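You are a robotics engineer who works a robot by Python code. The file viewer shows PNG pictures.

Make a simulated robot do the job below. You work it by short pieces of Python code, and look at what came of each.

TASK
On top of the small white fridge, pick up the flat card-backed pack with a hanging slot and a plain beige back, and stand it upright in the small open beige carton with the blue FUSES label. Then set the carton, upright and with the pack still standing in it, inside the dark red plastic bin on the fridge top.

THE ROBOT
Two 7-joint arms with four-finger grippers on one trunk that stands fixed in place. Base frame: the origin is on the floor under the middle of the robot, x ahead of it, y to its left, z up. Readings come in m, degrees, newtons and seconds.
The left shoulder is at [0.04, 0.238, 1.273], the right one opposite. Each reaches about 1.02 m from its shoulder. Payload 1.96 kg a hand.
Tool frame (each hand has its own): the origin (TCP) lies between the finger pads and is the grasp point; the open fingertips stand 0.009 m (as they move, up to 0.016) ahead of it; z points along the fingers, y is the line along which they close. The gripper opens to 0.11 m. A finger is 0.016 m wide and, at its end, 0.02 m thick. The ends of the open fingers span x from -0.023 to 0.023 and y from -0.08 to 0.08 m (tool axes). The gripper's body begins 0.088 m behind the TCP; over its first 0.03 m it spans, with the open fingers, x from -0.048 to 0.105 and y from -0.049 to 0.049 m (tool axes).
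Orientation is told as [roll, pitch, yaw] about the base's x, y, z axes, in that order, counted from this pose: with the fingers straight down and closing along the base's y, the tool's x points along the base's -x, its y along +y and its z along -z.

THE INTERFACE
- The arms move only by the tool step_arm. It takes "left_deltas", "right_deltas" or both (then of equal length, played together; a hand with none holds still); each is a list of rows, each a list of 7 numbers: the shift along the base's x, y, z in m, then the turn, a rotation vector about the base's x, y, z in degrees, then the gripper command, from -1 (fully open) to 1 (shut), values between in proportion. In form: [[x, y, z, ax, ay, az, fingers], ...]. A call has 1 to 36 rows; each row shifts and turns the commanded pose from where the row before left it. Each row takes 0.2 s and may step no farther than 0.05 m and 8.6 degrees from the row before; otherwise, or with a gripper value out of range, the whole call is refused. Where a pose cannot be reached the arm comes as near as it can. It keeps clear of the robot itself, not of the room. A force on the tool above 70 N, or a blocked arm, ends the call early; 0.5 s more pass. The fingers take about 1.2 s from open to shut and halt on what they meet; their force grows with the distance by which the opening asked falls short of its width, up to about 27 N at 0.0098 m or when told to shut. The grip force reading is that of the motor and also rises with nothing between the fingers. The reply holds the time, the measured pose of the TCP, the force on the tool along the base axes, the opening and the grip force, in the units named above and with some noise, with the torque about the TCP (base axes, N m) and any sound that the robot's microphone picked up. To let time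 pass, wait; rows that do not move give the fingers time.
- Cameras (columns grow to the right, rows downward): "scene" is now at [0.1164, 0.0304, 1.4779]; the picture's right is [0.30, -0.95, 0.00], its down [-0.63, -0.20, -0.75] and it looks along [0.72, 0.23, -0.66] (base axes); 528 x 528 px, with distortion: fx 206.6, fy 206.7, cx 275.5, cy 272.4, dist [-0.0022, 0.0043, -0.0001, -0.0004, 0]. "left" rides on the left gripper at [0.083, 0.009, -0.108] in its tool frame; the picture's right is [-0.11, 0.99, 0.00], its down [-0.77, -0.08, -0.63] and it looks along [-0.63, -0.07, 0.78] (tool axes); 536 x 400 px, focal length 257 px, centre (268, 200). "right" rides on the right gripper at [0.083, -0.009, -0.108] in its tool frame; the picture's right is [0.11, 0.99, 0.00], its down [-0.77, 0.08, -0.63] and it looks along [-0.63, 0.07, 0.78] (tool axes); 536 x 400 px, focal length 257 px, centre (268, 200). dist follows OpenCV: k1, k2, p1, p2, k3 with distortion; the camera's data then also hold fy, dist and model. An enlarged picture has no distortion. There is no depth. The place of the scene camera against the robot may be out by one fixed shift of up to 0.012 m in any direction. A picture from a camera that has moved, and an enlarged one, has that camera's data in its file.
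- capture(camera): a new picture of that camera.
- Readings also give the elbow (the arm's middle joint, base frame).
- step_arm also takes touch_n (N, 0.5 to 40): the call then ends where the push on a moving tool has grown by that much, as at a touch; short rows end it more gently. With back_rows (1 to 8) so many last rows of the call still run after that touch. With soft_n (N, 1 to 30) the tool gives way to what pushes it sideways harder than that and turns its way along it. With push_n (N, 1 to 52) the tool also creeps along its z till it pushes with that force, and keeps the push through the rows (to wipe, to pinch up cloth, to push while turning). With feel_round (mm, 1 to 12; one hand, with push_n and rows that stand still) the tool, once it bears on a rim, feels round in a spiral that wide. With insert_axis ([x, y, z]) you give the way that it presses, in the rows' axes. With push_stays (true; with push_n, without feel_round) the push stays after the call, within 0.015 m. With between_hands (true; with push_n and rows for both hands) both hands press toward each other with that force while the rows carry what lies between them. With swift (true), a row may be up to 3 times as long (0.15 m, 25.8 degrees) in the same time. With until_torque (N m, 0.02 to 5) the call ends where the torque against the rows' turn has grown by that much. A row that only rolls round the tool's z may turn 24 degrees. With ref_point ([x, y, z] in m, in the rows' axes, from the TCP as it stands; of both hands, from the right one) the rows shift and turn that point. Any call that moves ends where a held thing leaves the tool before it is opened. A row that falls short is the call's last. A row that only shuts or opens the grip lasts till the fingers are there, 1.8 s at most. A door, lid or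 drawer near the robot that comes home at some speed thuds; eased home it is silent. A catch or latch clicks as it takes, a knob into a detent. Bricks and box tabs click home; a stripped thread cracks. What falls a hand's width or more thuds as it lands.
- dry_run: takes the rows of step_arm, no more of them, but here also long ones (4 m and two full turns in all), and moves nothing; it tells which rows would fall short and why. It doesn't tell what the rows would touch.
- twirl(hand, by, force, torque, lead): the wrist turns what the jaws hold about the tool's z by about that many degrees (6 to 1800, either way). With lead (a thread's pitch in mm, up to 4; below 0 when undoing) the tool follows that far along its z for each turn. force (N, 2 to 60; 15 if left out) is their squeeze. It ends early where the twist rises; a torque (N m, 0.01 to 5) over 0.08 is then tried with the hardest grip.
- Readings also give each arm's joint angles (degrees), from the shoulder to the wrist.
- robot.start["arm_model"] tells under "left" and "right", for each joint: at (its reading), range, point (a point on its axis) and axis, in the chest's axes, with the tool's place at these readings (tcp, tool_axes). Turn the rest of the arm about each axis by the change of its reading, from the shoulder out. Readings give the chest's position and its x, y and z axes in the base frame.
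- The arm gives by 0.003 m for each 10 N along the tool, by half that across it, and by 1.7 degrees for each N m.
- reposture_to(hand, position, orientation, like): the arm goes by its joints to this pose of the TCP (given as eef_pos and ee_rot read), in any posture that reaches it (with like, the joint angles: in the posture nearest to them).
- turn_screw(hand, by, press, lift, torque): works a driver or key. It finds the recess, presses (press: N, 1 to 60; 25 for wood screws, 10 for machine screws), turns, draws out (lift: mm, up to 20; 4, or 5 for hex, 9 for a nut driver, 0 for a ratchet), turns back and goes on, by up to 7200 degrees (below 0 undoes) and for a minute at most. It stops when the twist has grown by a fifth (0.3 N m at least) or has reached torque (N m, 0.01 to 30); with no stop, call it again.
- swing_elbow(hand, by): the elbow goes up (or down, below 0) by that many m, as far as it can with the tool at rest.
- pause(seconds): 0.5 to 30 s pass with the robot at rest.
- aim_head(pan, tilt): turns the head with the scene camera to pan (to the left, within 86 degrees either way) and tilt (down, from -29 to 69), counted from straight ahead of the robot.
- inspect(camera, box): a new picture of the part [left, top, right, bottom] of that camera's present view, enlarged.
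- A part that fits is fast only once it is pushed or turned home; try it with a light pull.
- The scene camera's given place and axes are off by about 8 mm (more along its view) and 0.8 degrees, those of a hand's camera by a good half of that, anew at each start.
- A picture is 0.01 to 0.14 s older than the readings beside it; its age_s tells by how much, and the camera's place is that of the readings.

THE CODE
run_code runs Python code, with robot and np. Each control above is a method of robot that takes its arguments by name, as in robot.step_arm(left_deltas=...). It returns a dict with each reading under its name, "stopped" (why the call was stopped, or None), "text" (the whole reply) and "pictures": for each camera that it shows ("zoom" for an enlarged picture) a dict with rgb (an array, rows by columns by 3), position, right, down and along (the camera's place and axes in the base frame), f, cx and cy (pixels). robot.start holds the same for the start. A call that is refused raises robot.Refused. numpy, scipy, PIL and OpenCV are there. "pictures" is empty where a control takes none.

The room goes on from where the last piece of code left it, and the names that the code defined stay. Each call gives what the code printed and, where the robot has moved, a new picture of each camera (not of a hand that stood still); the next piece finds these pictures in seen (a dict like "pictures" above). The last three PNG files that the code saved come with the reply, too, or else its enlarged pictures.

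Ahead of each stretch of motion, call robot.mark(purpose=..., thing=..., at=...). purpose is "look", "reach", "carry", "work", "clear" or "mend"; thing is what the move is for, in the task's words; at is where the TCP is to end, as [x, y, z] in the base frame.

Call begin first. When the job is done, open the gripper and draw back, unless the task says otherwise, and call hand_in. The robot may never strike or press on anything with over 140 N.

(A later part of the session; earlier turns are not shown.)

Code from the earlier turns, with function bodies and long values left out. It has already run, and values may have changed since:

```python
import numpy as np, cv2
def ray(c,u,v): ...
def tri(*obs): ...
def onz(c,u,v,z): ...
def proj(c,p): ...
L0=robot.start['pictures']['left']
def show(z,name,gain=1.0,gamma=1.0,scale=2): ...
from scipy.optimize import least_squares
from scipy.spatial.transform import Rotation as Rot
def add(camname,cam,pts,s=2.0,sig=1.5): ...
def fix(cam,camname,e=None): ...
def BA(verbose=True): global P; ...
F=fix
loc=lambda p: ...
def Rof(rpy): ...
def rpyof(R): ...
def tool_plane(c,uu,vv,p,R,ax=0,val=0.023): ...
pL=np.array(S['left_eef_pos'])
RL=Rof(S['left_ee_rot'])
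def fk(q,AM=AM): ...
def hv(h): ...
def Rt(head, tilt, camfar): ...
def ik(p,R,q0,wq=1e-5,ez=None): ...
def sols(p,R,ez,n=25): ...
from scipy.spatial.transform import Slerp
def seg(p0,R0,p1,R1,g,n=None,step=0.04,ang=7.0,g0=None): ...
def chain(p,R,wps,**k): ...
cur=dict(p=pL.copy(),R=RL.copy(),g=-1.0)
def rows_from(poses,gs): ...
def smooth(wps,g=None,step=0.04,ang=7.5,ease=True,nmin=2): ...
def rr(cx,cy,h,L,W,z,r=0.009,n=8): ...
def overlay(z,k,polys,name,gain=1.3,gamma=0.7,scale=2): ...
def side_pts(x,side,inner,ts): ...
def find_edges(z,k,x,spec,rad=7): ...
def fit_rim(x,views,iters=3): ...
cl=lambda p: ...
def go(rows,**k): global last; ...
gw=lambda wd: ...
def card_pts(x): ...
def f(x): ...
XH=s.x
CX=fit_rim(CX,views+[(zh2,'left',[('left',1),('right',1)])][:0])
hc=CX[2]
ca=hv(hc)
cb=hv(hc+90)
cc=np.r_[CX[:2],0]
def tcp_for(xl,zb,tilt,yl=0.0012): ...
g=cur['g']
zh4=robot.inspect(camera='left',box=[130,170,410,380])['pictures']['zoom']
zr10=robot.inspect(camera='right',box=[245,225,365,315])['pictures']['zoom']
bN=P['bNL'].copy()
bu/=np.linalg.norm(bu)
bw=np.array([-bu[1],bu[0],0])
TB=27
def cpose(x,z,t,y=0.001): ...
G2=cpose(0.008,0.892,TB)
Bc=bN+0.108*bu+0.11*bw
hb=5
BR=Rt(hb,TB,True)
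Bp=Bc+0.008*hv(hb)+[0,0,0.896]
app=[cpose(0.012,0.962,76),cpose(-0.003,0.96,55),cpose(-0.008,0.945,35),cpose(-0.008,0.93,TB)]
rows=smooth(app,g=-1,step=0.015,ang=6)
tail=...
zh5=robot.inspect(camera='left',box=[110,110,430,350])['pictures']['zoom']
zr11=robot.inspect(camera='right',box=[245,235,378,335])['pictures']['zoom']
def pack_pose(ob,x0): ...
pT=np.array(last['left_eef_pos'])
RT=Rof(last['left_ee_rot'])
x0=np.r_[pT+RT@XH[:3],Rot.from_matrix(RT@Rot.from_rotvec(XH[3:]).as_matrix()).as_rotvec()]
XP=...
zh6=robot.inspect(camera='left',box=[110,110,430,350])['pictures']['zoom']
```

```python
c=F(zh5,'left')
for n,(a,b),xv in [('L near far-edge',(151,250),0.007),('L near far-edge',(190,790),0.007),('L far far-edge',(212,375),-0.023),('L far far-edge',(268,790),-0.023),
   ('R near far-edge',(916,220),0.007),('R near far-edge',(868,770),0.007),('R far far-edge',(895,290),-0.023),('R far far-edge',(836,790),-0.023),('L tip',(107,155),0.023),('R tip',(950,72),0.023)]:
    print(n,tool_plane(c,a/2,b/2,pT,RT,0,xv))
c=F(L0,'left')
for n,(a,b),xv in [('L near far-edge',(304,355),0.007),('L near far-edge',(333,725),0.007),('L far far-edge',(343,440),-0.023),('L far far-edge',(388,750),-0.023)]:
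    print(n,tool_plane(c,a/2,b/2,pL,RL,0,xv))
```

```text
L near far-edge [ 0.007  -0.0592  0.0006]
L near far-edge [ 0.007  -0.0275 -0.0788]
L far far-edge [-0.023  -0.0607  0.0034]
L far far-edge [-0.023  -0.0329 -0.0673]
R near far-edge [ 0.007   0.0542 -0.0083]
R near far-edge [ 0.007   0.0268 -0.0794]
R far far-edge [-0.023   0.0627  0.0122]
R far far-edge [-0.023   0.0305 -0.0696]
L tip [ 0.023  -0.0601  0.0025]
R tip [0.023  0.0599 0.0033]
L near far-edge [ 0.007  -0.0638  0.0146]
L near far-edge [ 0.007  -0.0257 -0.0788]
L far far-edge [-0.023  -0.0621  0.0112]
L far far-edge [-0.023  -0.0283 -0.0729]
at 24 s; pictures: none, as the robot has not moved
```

```python
TB=24
G2=cpose(0.007,0.8985,TB)
Bc=bN+0.10*bu+0.103*bw;Bc[2]=0;hb=5;BR=Rt(hb,TB,True);Bp=Bc+0.007*hv(hb)+[0,0,0.902];print(Bp)
app=[cpose(0.010,0.961,77),cpose(-0.005,0.958,56),cpose(-0.008,0.946,36),cpose(-0.004,0.928,TB)]
rows=smooth(app,g=-1,step=0.015,ang=6)
tail=chain(app[-1][0],app[-1][1],[(*G2,-1),(G2[0]+[-.015,.01,.125],G2[1],-1),(Bp+[0,0,.125],BR,-1),(Bp,BR,-1)],step=1,ang=200)
d=robot.dry_run(left_deltas=rows+tail)['text'];print(len(rows),d)
if d.startswith('every'):
    robot.mark(purpose='reach',thing='small open beige carton with the blue FUSES label',at=[float(x) for x in G2[0]])
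    r=go(rows)
    zh7=robot.inspect(camera='left',box=[90,60,450,330])['pictures']['zoom'];overlay(zh7,'left',[(rr(*CX[:6]),(0,255,0))],'a.png')
    zr12=robot.inspect(camera='right',box=[245,235,378,335])['pictures']['zoom'];show(zr12,'b.png',1.3,0.7)
    zs10=robot.inspect(camera='scene',box=[262,215,358,311])['pictures']['zoom'];show(zs10,'c.png',1.3,0.7)
```

```text
[0.8893 0.2893 0.902 ]
13 every row is in reach
stopped None cmd [0.7827 0.07   0.928 ] [  0.      24.     154.9405]
time_s: 26.7
left_eef_pos: [0.7818, 0.0723, 0.9294]
left_ee_rot: [0.2, 24.0, 155.2]
left_force: [-1.0, -0.3, -0.4]
left_torque: [-0.02, 0.04, -0.02]
left_width: 0.1096
left_finger_force: 0.0
left_joint angles: [96.4, 13.5, -127.3, 69.8, 107.2, -44.4, -134.9]
left_elbow: [0.4735, 0.314, 1.2995]
left joints allow a turn about the tool's z of: [40.0, -320.0]
at 27 s; pictures: scene, left, a.png, b.png, c.png
```

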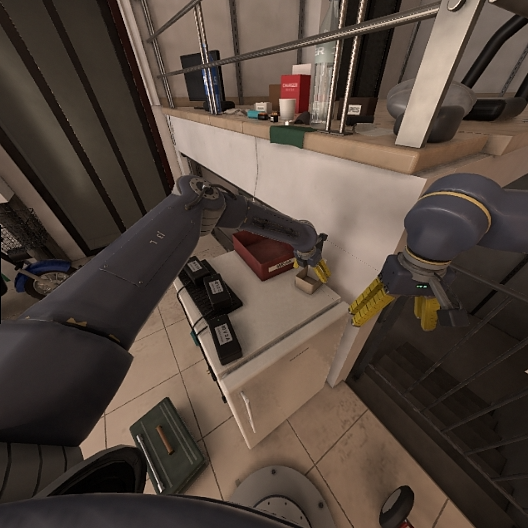

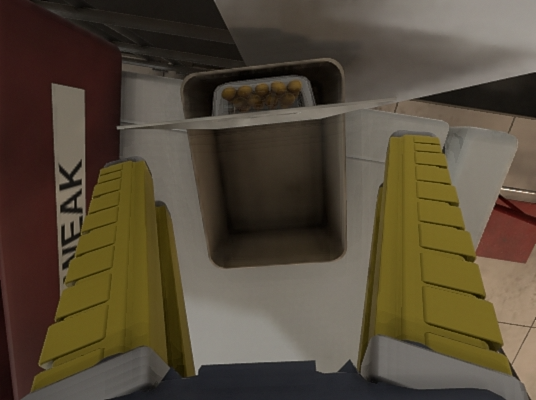

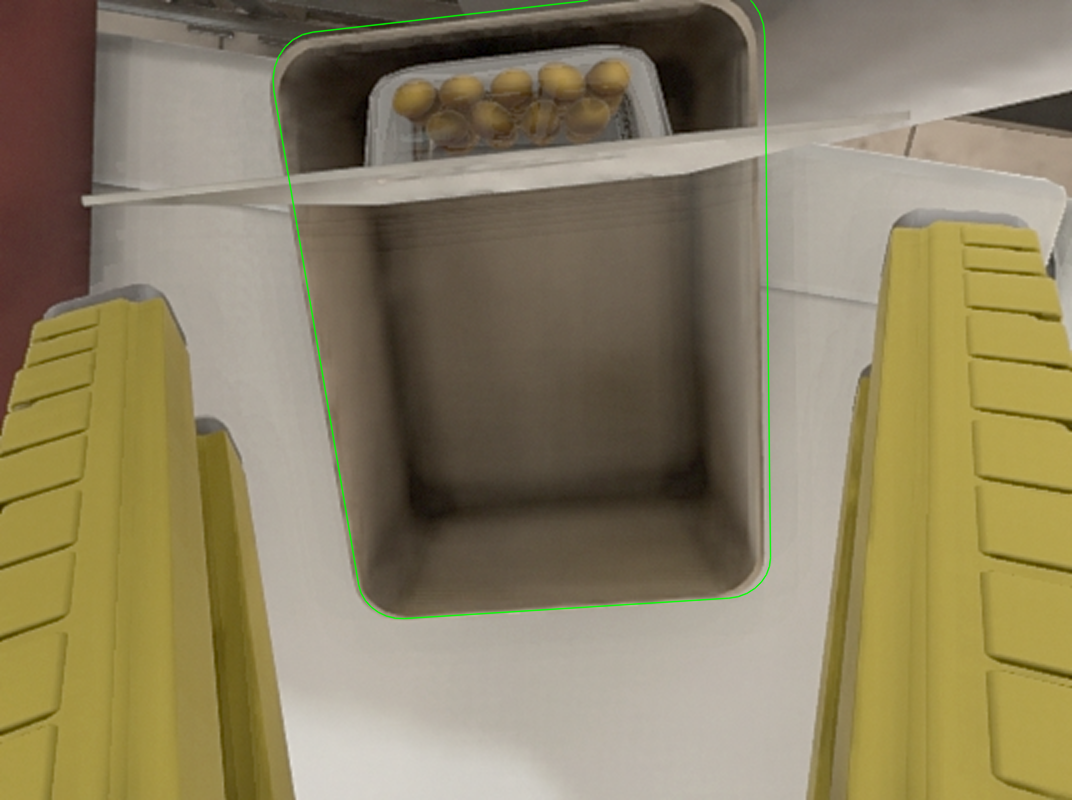

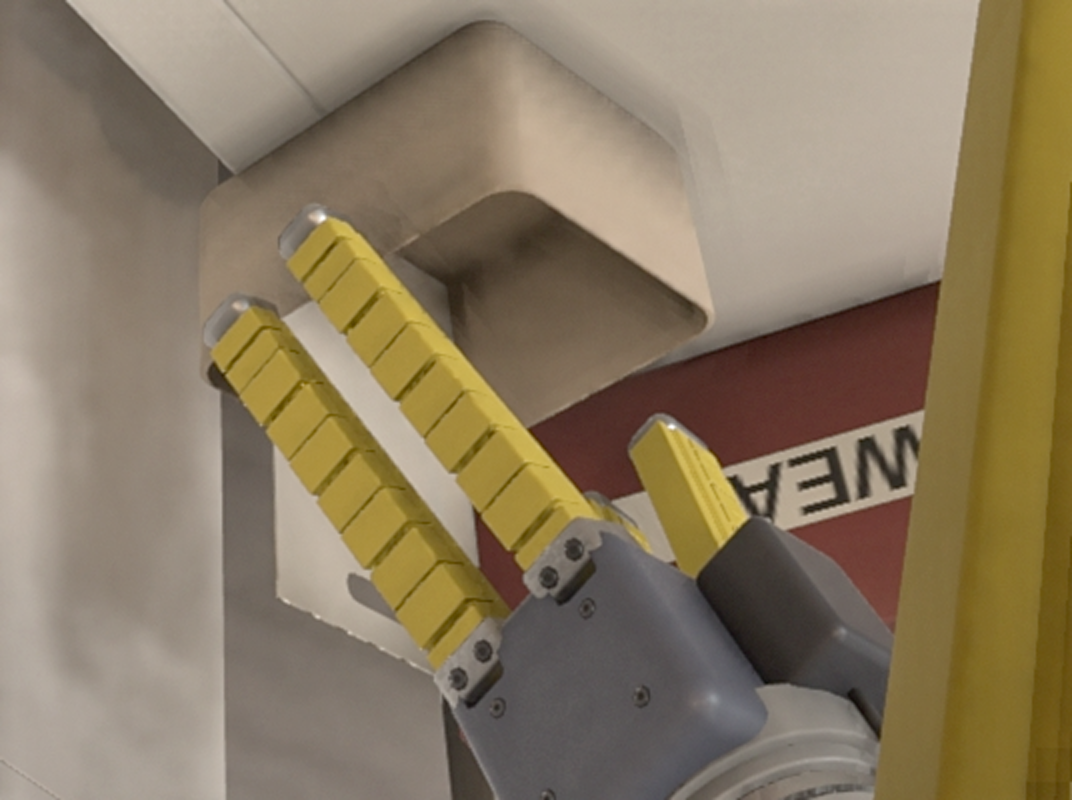

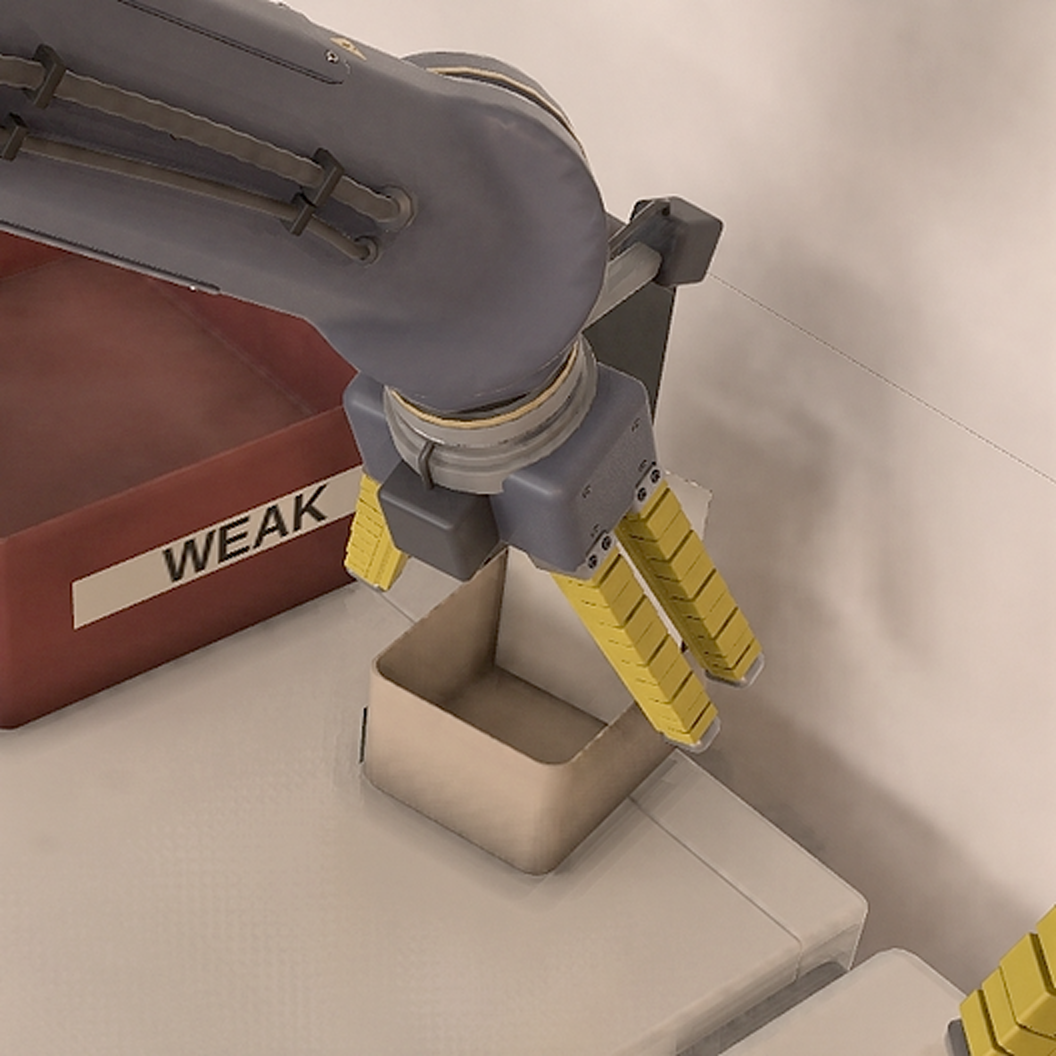

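```python
robot.mark(purpose='reach',thing='small open beige carton with the blue FUSES label',at=[float(x) for x in G2[0]])
r=go(smooth([G2],step=0.008),touch_n=3)
if r['stopped'] is None:
    r=go([[0,0,0,0,0,0,float(gw(x))] for x in (0.102,0.096,0.091,0.086,0.082)])
zh8=robot.inspect(camera='left',box=[60,40,480,355])['pictures']['zoom'];show(zh8,'a.png',1.3,0.7)
zr13=robot.inspect(camera='right',box=[245,225,378,325])['pictures']['zoom'];show(zr13,'b.png',1.3,0.7)
zs11=robot.inspect(camera='scene',box=[262,215,358,311])['pictures']['zoom'];show(zs11,'c.png',1.3,0.7)
```

```text
stopped None cmd [0.7927 0.0653 0.8985] [  0.      24.     154.9405]
time_s: 28.5
left_eef_pos: [0.7915, 0.068, 0.8998]
left_ee_rot: [0.2, 24.0, 155.2]
left_force: [-0.2, 0.4, -0.6]
left_torque: [-0.02, 0.0, 0.04]
left_width: 0.1096
left_finger_force: 0.0
left_joint angles: [91.5, 12.8, -123.6, 65.0, 105.0, -45.7, -136.6]
left_elbow: [0.4764, 0.3094, 1.2656]
left joints allow a turn about the tool's z of: [30.0, -320.0]
stopped None cmd [0.7927 0.0653 0.8985] [  0.      24.     154.9405]
time_s: 30.9
left_eef_pos: [0.7915, 0.0675, 0.8997]
left_ee_rot: [0.1, 23.8, 155.1]
left_force: [-0.3, 0.3, -0.3]
left_mean force: [-0.12, 0.02, 0.08]
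left_torque: [0.01, 0.04, 0.0]
left_width: 0.0925
left_finger_force: 21.9
left_joint angles: [91.5, 12.7, -123.6, 64.9, 105.1, -45.9, -136.7]
left_elbow: [0.4764, 0.3094, 1.2656]
left joints allow a turn about the tool's z of: [30.0, -320.0]
at 31 s; pictures: scene, left, a.png, b.png, c.png
```

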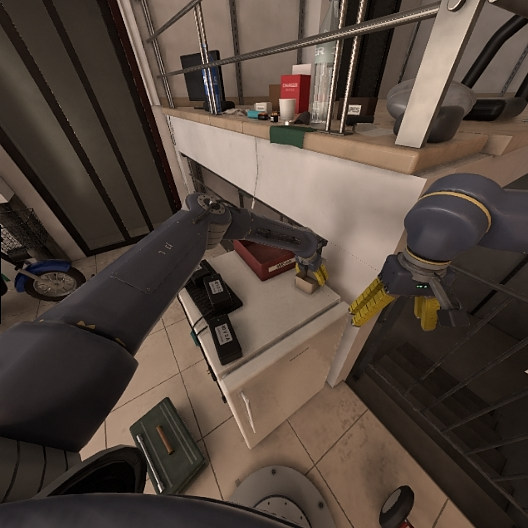

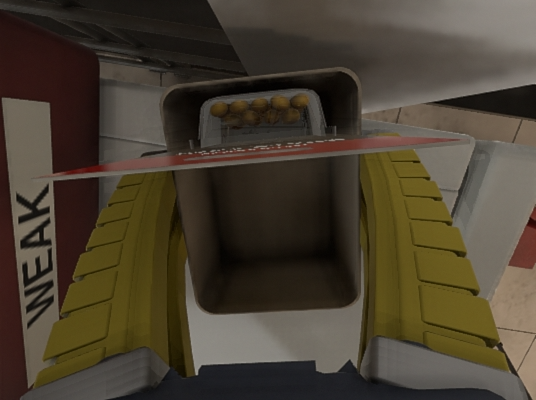

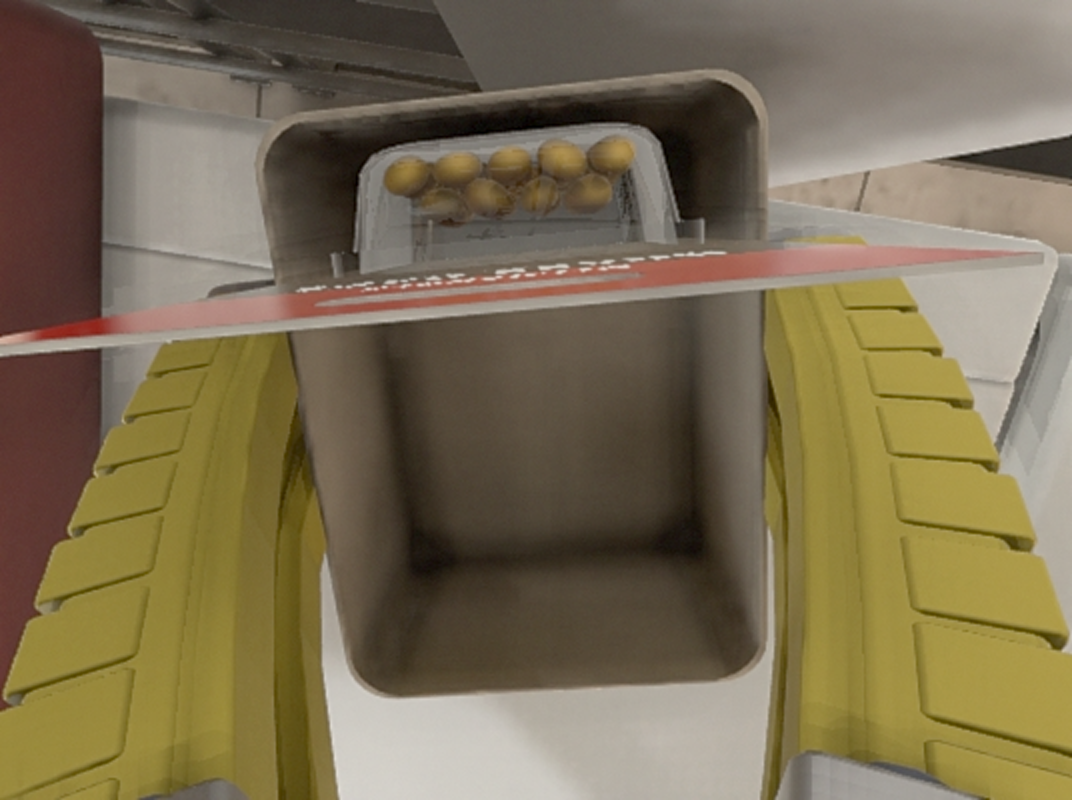

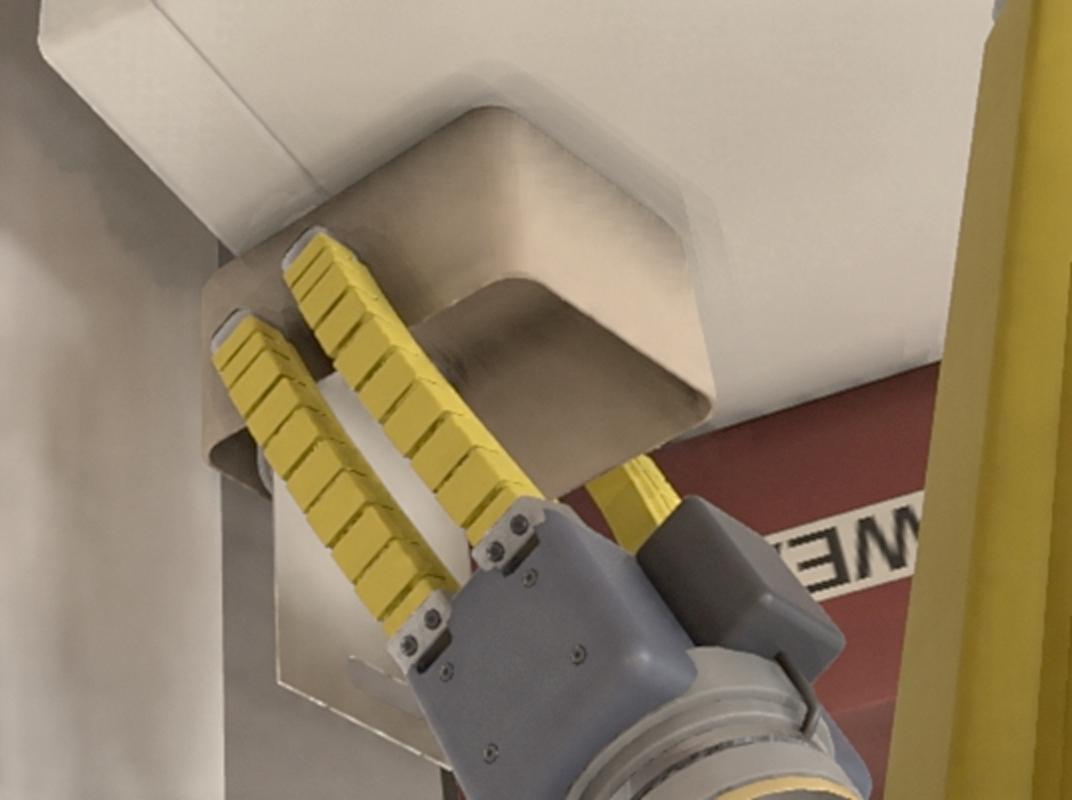

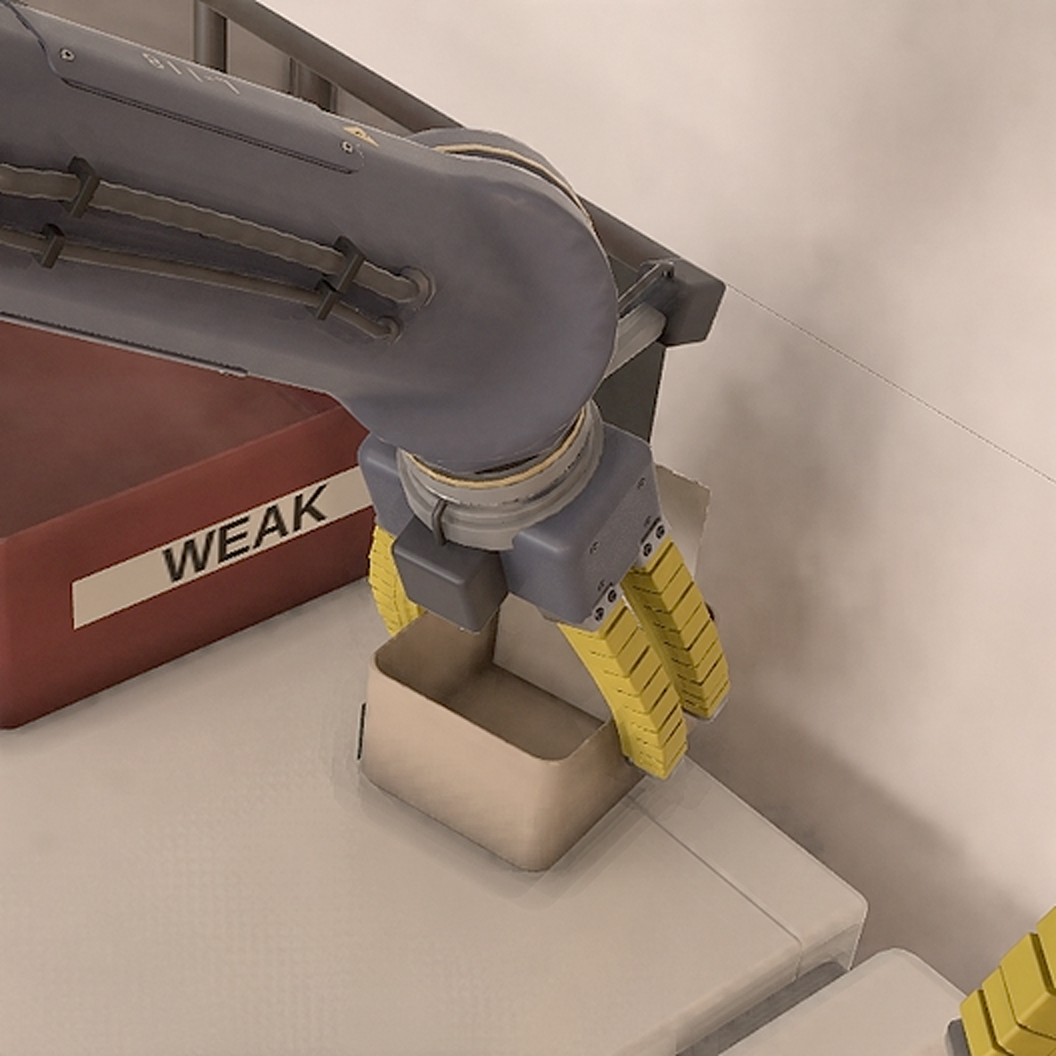

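```python
from scipy.interpolate import PchipInterpolator
def gentle(wps,n,g=None):
    ps=np.array([cur['p']]+[np.array(w_[0],float) for w_ in wps]);Rs=Rot.from_matrix([cur['R']]+[w_[1] for w_ in wps])
    s=np.r_[0,np.cumsum(np.linalg.norm(np.diff(ps,axis=0),axis=1))];pi=PchipInterpolator(s,ps);sl=Slerp(s,Rs)
    t=np.arange(1,n+1)/n;t=np.clip((t*t*(3-2*t))*s[-1],0,s[-1])
    return rows_from([(pi(x),sl(x).as_matrix()) for x in t],[cur['g'] if g is None else g]*n)
off=np.array(last['left_eef_pos'])-cur['p'];zG=last['left_eef_pos'][2]
robot.mark(purpose='carry',thing='small open beige carton with the pack in it',at=[float(x) for x in Bp])
Up=cur['p']-0.012*ca+0.012*cb+[0,0,.125]
rows=gentle([(cur['p']+[0,0,.04],cur['R']),(Up,Rt(hc+3,TB-2,True))],11)
r=go(rows)
zh9=robot.inspect(camera='left',box=[60,40,480,355])['pictures']['zoom'];show(zh9,'a.png',1.3,0.7)
zr14=robot.inspect(camera='right',box=[245,270,378,370])['pictures']['zoom'];show(zr14,'b.png',1.3,0.7)
zs12=robot.inspect(camera='scene',box=[240,185,360,305])['pictures']['zoom'];show(zs12,'c.png',1.3,0.7)
```

```text
stopped None cmd [0.7869 0.0813 1.0235] [ -0.      22.     157.9405]
time_s: 33.4
left_eef_pos: [0.7843, 0.0828, 1.0259]
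left_ee_rot: [-0.1, 22.1, 158.0]
left_force: [0.0, -0.4, -1.6]
left_torque: [0.0, 0.02, 0.01]
left_width: 0.0925
left_finger_force: 22.1
left_joint angles: [102.9, 15.9, -121.9, 71.4, 114.8, -57.0, -132.4]
left_elbow: [0.4645, 0.3331, 1.3515]
left joints allow a turn about the tool's z of: [40.0, -320.0]
at 33 s; pictures: scene, left, a.png, b.png, c.png
```

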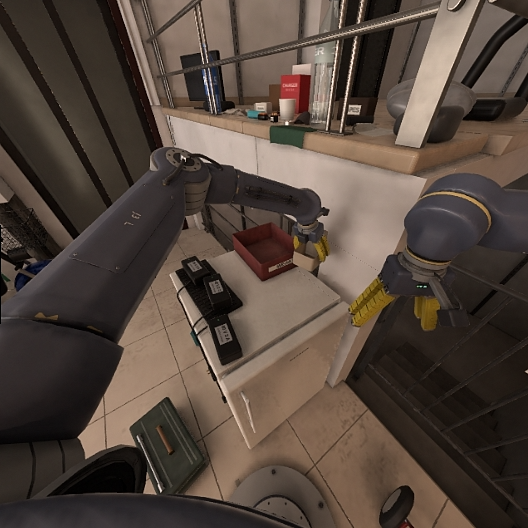

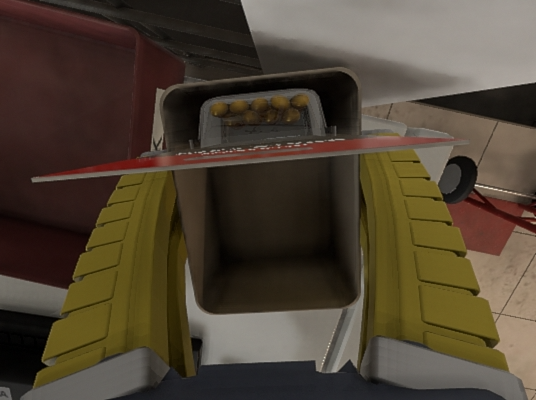

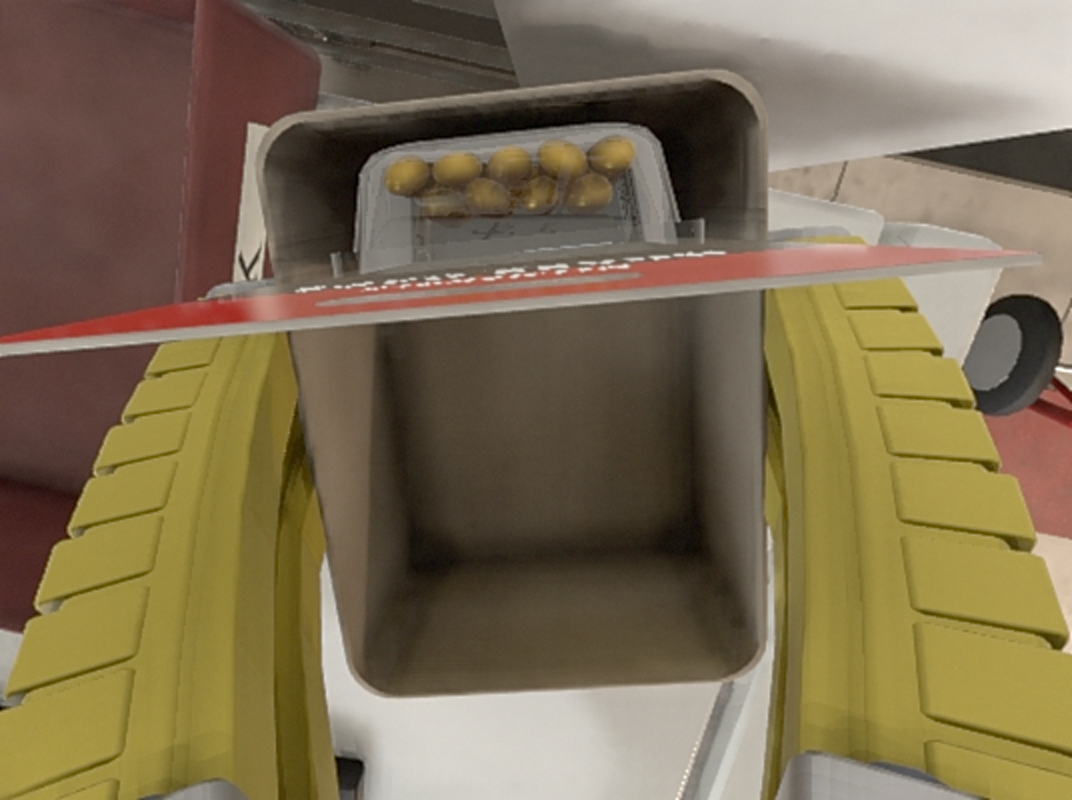

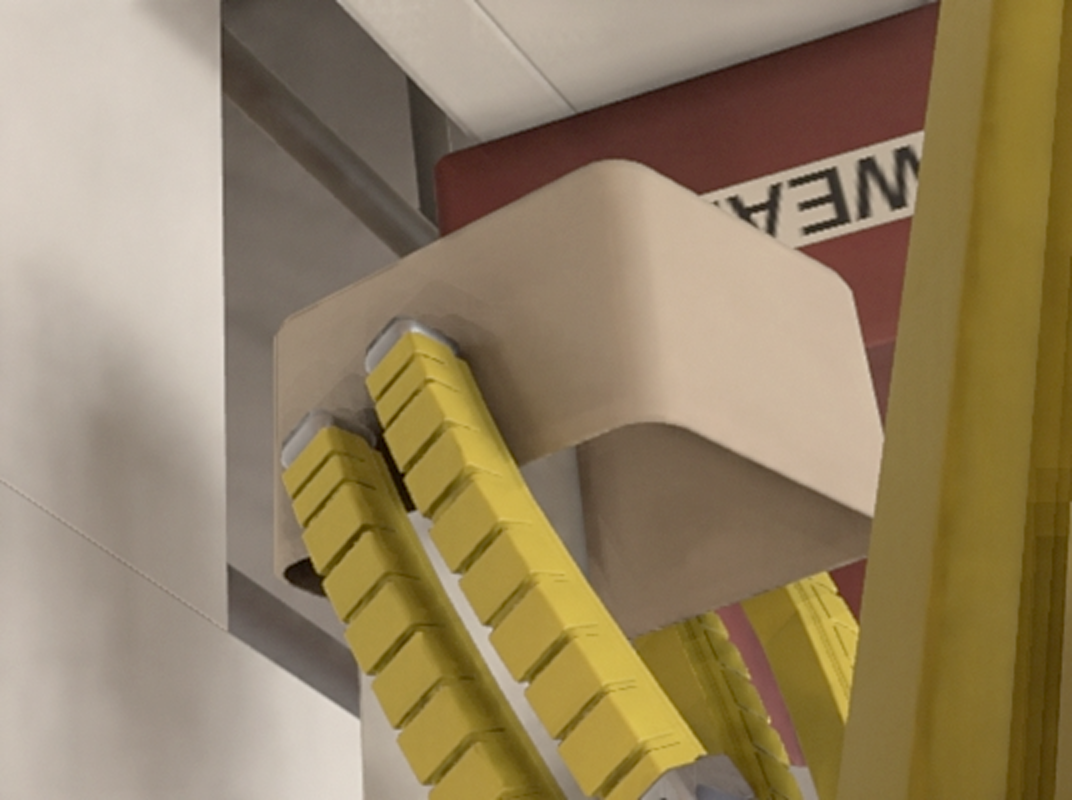

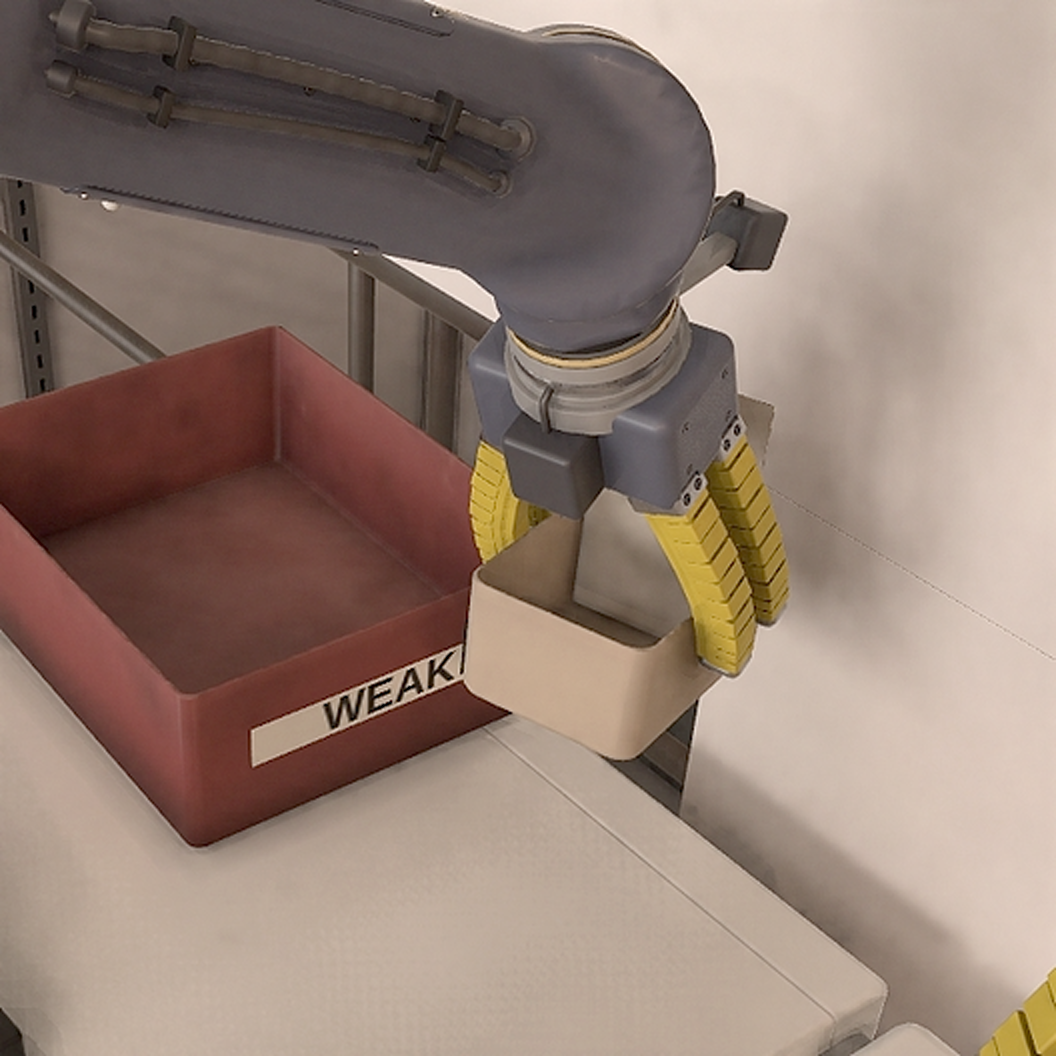

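```python
print(proj(F(zs12,'scene'),P['bNL'])*2,proj(F(zs12,'scene'),P['bF'])*2)
Ab=Bp+[0,0,.118]
rows=gentle([((cur['p']+Ab)/2+[0,0,.005],Rt((hc+3+hb)/2,TB-2,True)),(Ab,Rt(hb,TB-1.5,True))],14)
tail=chain(Ab,Rt(hb,TB-1.5,True),[(Bp-[0,0,.006],BR,cur['g'])],step=.03,ang=200)
d=robot.dry_run(left_deltas=rows+tail)['text'];print(d)
if d.startswith('every'):
    r=go(rows)
    binp=[(np.array([P[n] for n in ['bNL','bFL','bF','bR']]),(0,255,0))]
    zh10=robot.capture(camera='left')['pictures']['left'];overlay(zh10,'left',binp,'a.png')
    zs13=robot.inspect(camera='scene',box=[215,175,335,295])['pictures']['zoom'];overlay(zs13,'scene',binp,'c.png')
```

```text
[184.5846 694.7176] [272.645  328.1008]
every row is in reach
stopped None cmd [0.8893 0.2893 1.02  ] [  -0.    22.5 -175. ]
time_s: 36.6
left_eef_pos: [0.8885, 0.2905, 1.021]
left_ee_rot: [0.2, 22.7, -175.2]
left_force: [-0.9, -1.1, -1.2]
left_torque: [0.01, 0.02, -0.03]
left_width: 0.0925
left_finger_force: 22.2
left_joint angles: [95.6, 18.4, -120.8, 39.5, 124.4, -64.9, -137.1]
left_elbow: [0.4716, 0.3519, 1.2983]
left joints allow a turn about the tool's z of: [40.0, -310.0]
at 37 s; pictures: scene, left, a.png, c.png
```

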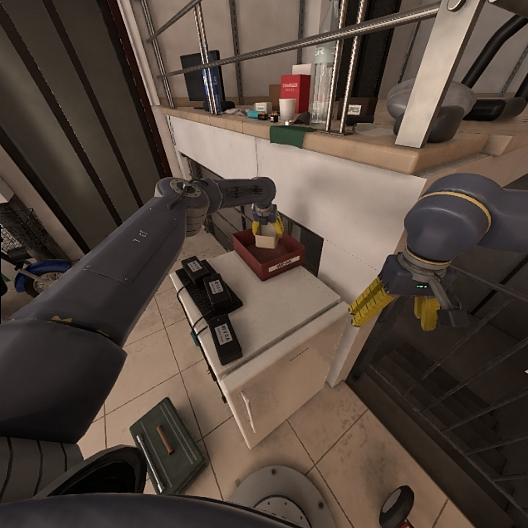

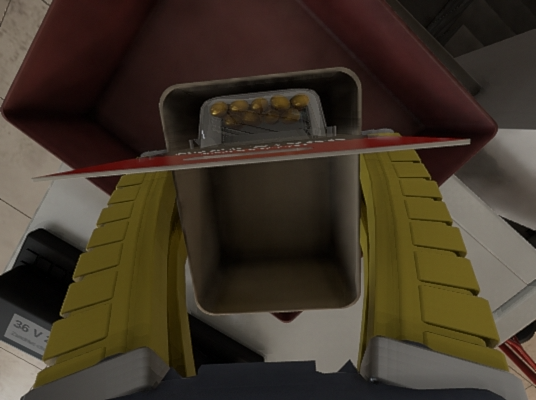

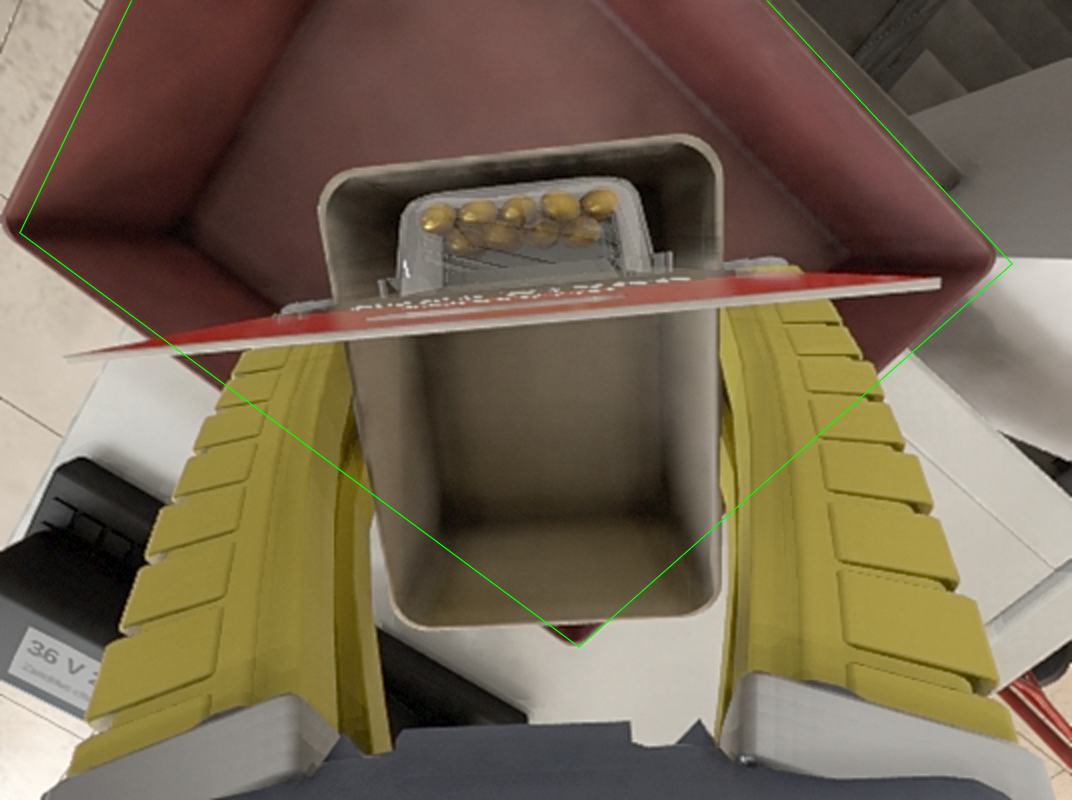

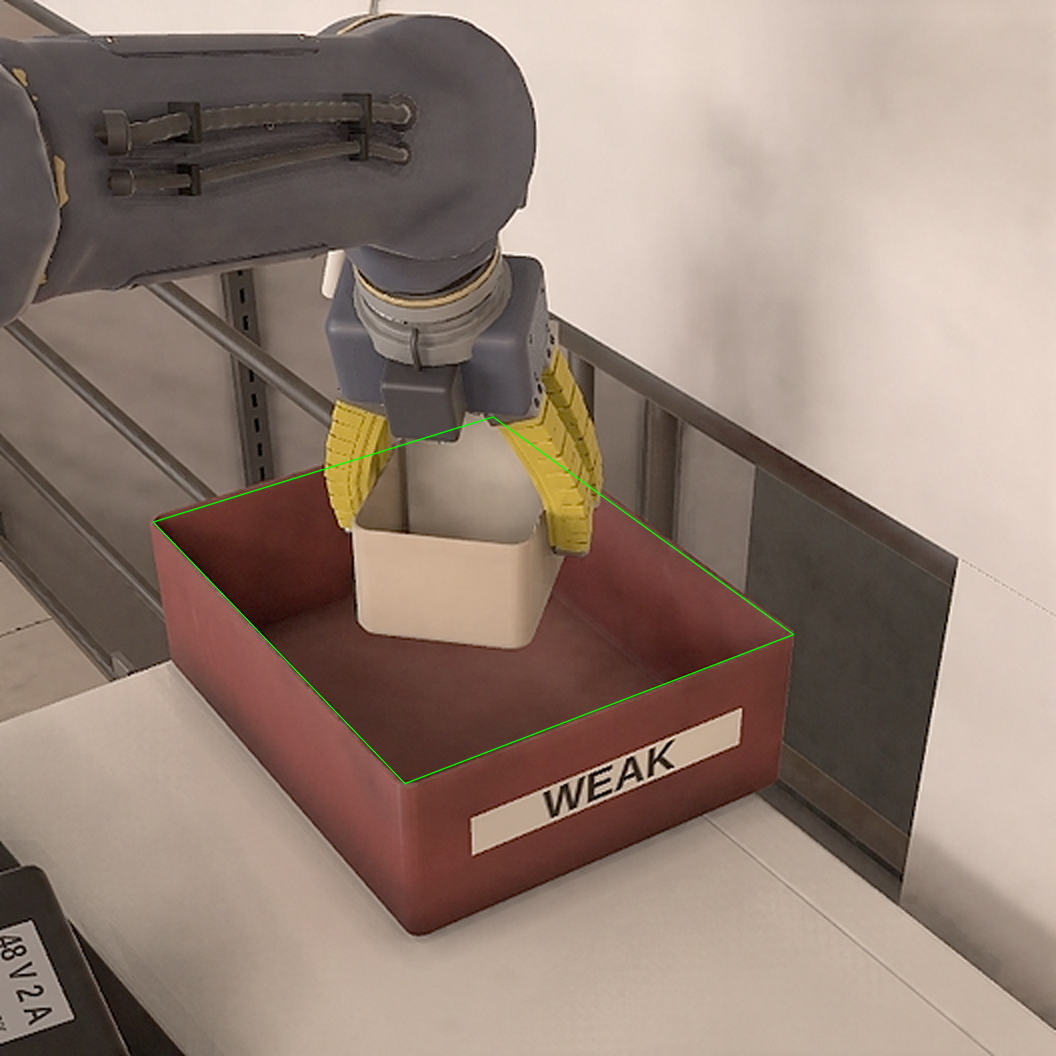

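```python
robot.mark(purpose='carry',thing='small open beige carton with the pack in it',at=[float(x) for x in Bp])
Bl=Bp+[0,0.001,0.012]
r=go(gentle([(Bl,Rt(hb,TB-0.3,True))],11))
if r['stopped'] is None and r['left_force'][2]<1.5:
    g=cur['g']
    r=go([[0,0,-0.002,0,0,0,g]]*3+[[0,0,-0.001,0,0,0,g]]*13,touch_n=2.5)
zh11=robot.inspect(camera='left',box=[60,40,480,355])['pictures']['zoom'];show(zh11,'a.png',1.5,0.7)
zs14=robot.inspect(camera='scene',box=[215,190,325,300])['pictures']['zoom'];show(zs14,'c.png',1.3,0.7)
```

```text
stopped None cmd [0.8893 0.2903 0.914 ] [  -0.    23.7 -175. ]
time_s: 39.1
left_eef_pos: [0.8878, 0.2906, 0.9142]
left_ee_rot: [-0.3, 23.8, -175.2]
left_force: [0.4, -0.9, -0.8]
left_torque: [-0.02, 0.02, -0.01]
left_width: 0.0925
left_finger_force: 22.0
left_joint angles: [86.1, 16.0, -120.4, 33.4, 119.7, -55.9, -140.9]
left_elbow: [0.4715, 0.332, 1.227]
left joints allow a turn about the tool's z of: [30.0, -320.0]
stopped stopped in row 12 (left hand): the force on the tool changed by as much as was asked; the commanded pose now lies on the row's line, as far along as the tool got cmd [0.8886 0.2903 0.9038] [   0.    24.  -175.1]
time_s: 42.1
left_eef_pos: [0.8886, 0.2903, 0.9038]
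left_ee_rot: [0.0, 24.0, -175.1]
left_force: [0.1, -0.4, 0.6]
left_torque: [-0.07, -0.02, -0.03]
left_width: 0.0925
left_finger_force: 22.0
left_joint angles: [84.6, 15.3, -119.4, 31.5, 119.3, -55.3, -142.1]
left_elbow: [0.469, 0.3272, 1.2176]
left joints allow a turn about the tool's z of: [30.0, -320.0]
stopped in row 12 (left hand): the force on the tool changed by as much as was asked; the commanded pose now lies on the row's line, as far along as the tool got
at 42 s; pictures: scene, left, a.png, c.png
```

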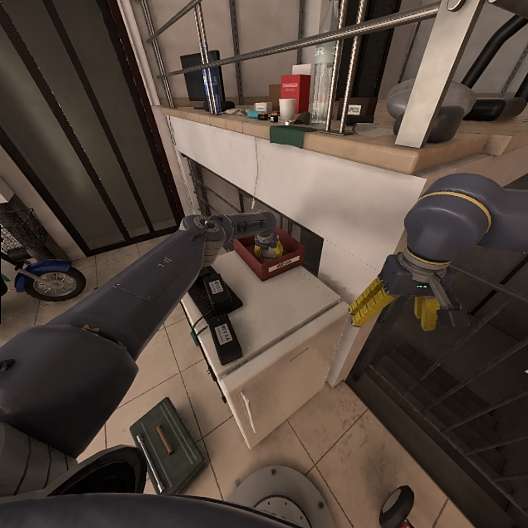

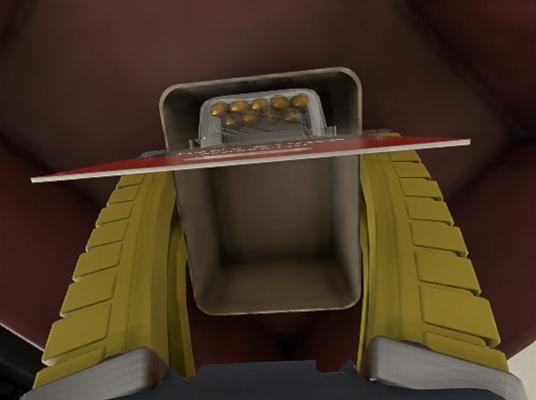

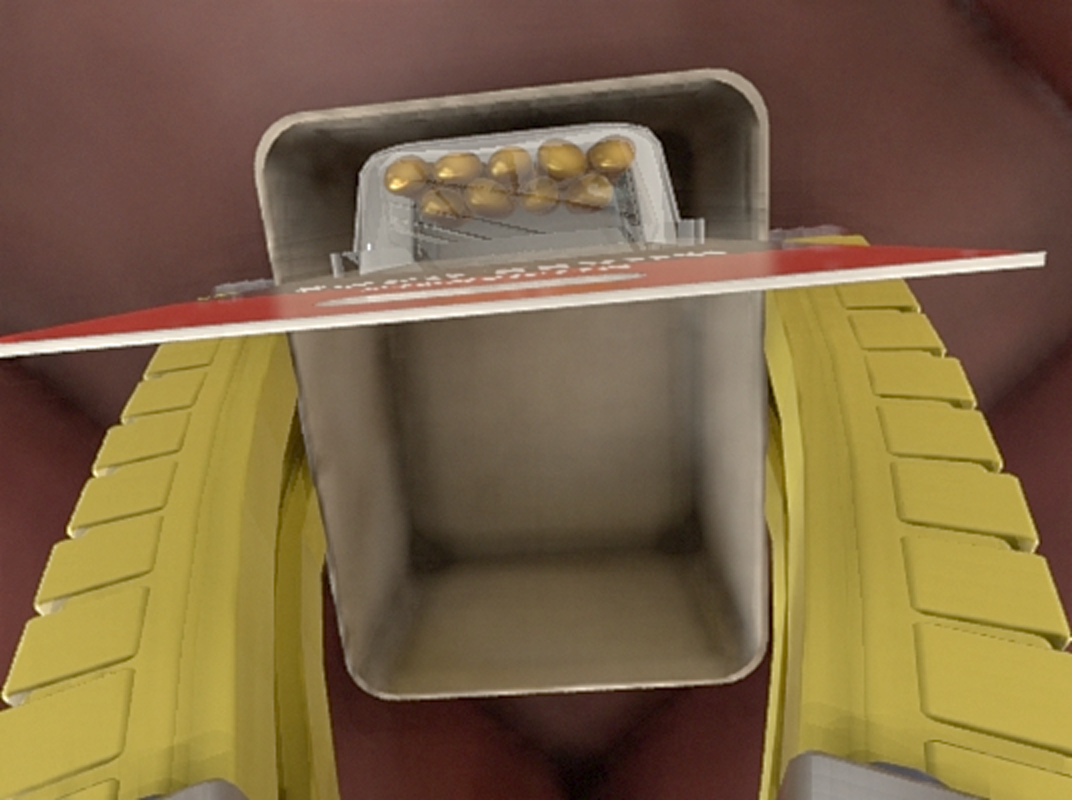

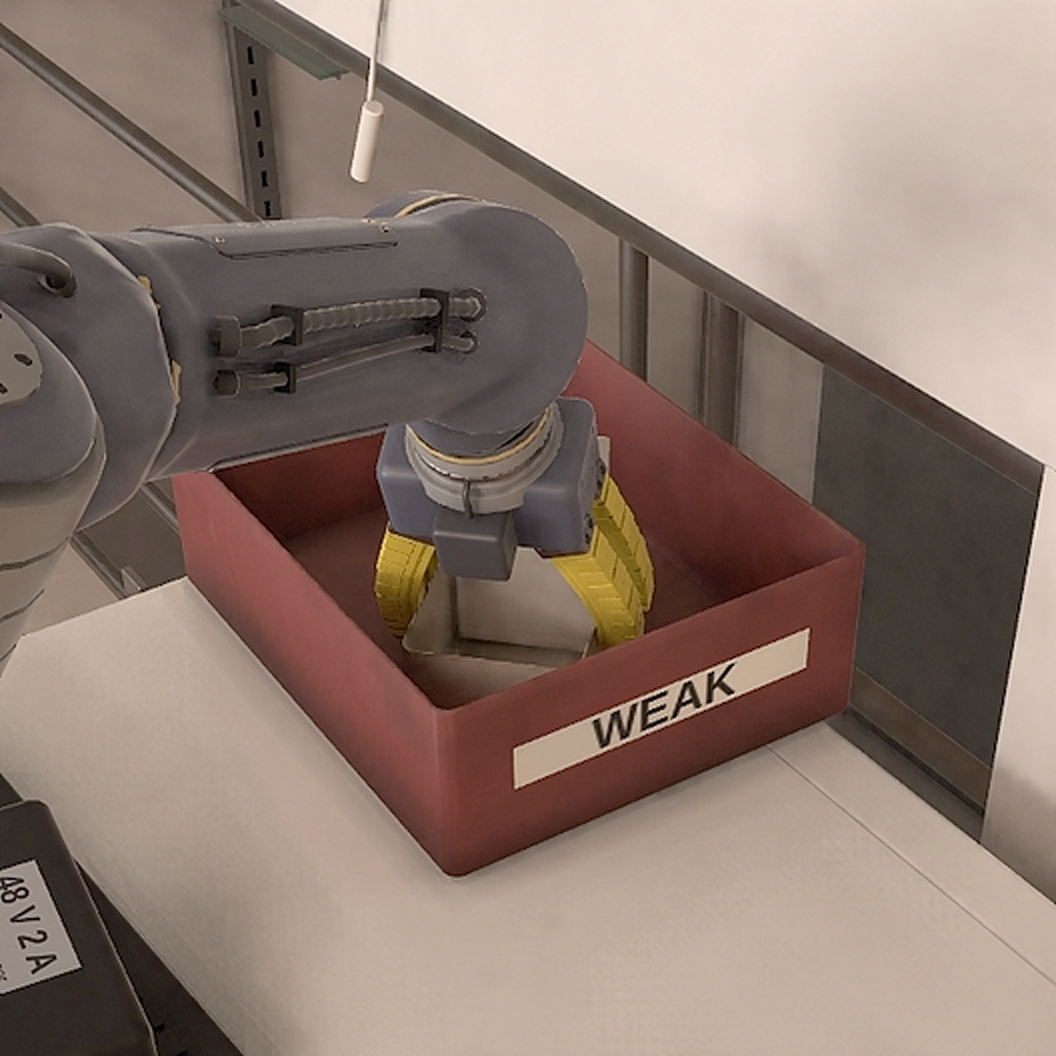

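```python
cur['R']=Rt(hb,TB-0.3,True)
End=np.array([0.70,0.36,1.12])
robot.mark(purpose='clear',thing='small open beige carton with the pack in it',at=[float(x) for x in End])
r=go([[0,0,0,0,0,0,float(gw(x))] for x in (0.090,0.096,0.103,0.11)])
if r['stopped'] is None and r['left_width']>0.105:
    p0=cur['p'].copy();R_=cur['R']
    rows=gentle([(p0-0.012*hv(hb)+[0,0,.06],R_),(p0-0.04*hv(hb)+[0,0,.13],R_),(End,R_)],14,g=-1)
    d=robot.dry_run(left_deltas=rows)['text'];print(d)
    if d.startswith('every'): r=go(rows)
zs15=robot.inspect(camera='scene',box=[222,205,318,301])['pictures']['zoom'];overlay(zs15,'scene',binp,'a.png')
zr15=robot.inspect(camera='right',box=[280,280,400,370])['pictures']['zoom'];show(zr15,'b.png',1.4,0.7)
zs16=robot.inspect(camera='scene',box=[170,210,350,390])['pictures']['zoom'];show(zs16,'c.png',1.2,0.8)
```

```text
stopped None cmd [0.8886 0.2903 0.9038] [   0.    23.7 -175. ]
time_s: 43.9
left_eef_pos: [0.8887, 0.2923, 0.9024]
left_ee_rot: [0.3, 23.5, -175.1]
left_force: [-0.4, 0.6, 0.1]
left_mean force: [0.16, 0.13, -0.02]
left_torque: [-0.03, -0.01, 0.03]
left_width: 0.1098
left_finger_force: 0.1
left_joint angles: [84.3, 15.1, -118.6, 30.4, 120.0, -56.2, -143.1]
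left_elbow: [0.472, 0.3251, 1.2158]
left joints allow a turn about the tool's z of: [30.0, -320.0]
every row is in reach
stopped None cmd [0.7  0.36 1.12] [   0.    23.7 -175. ]
time_s: 47.0
left_eef_pos: [0.6999, 0.3617, 1.1191]
left_ee_rot: [0.2, 24.0, -175.2]
left_force: [-0.5, 0.3, 0.4]
left_torque: [0.02, -0.04, 0.03]
left_width: 0.1098
left_finger_force: 0.1
left_joint angles: [117.0, 47.7, -123.7, 95.6, 107.2, -70.5, -107.9]
left_elbow: [0.3312, 0.5446, 1.4004]
left joints allow a turn about the tool's z of: [60.0, -280.0]
at 47 s; pictures: scene, left, a.png, b.png, c.png
```

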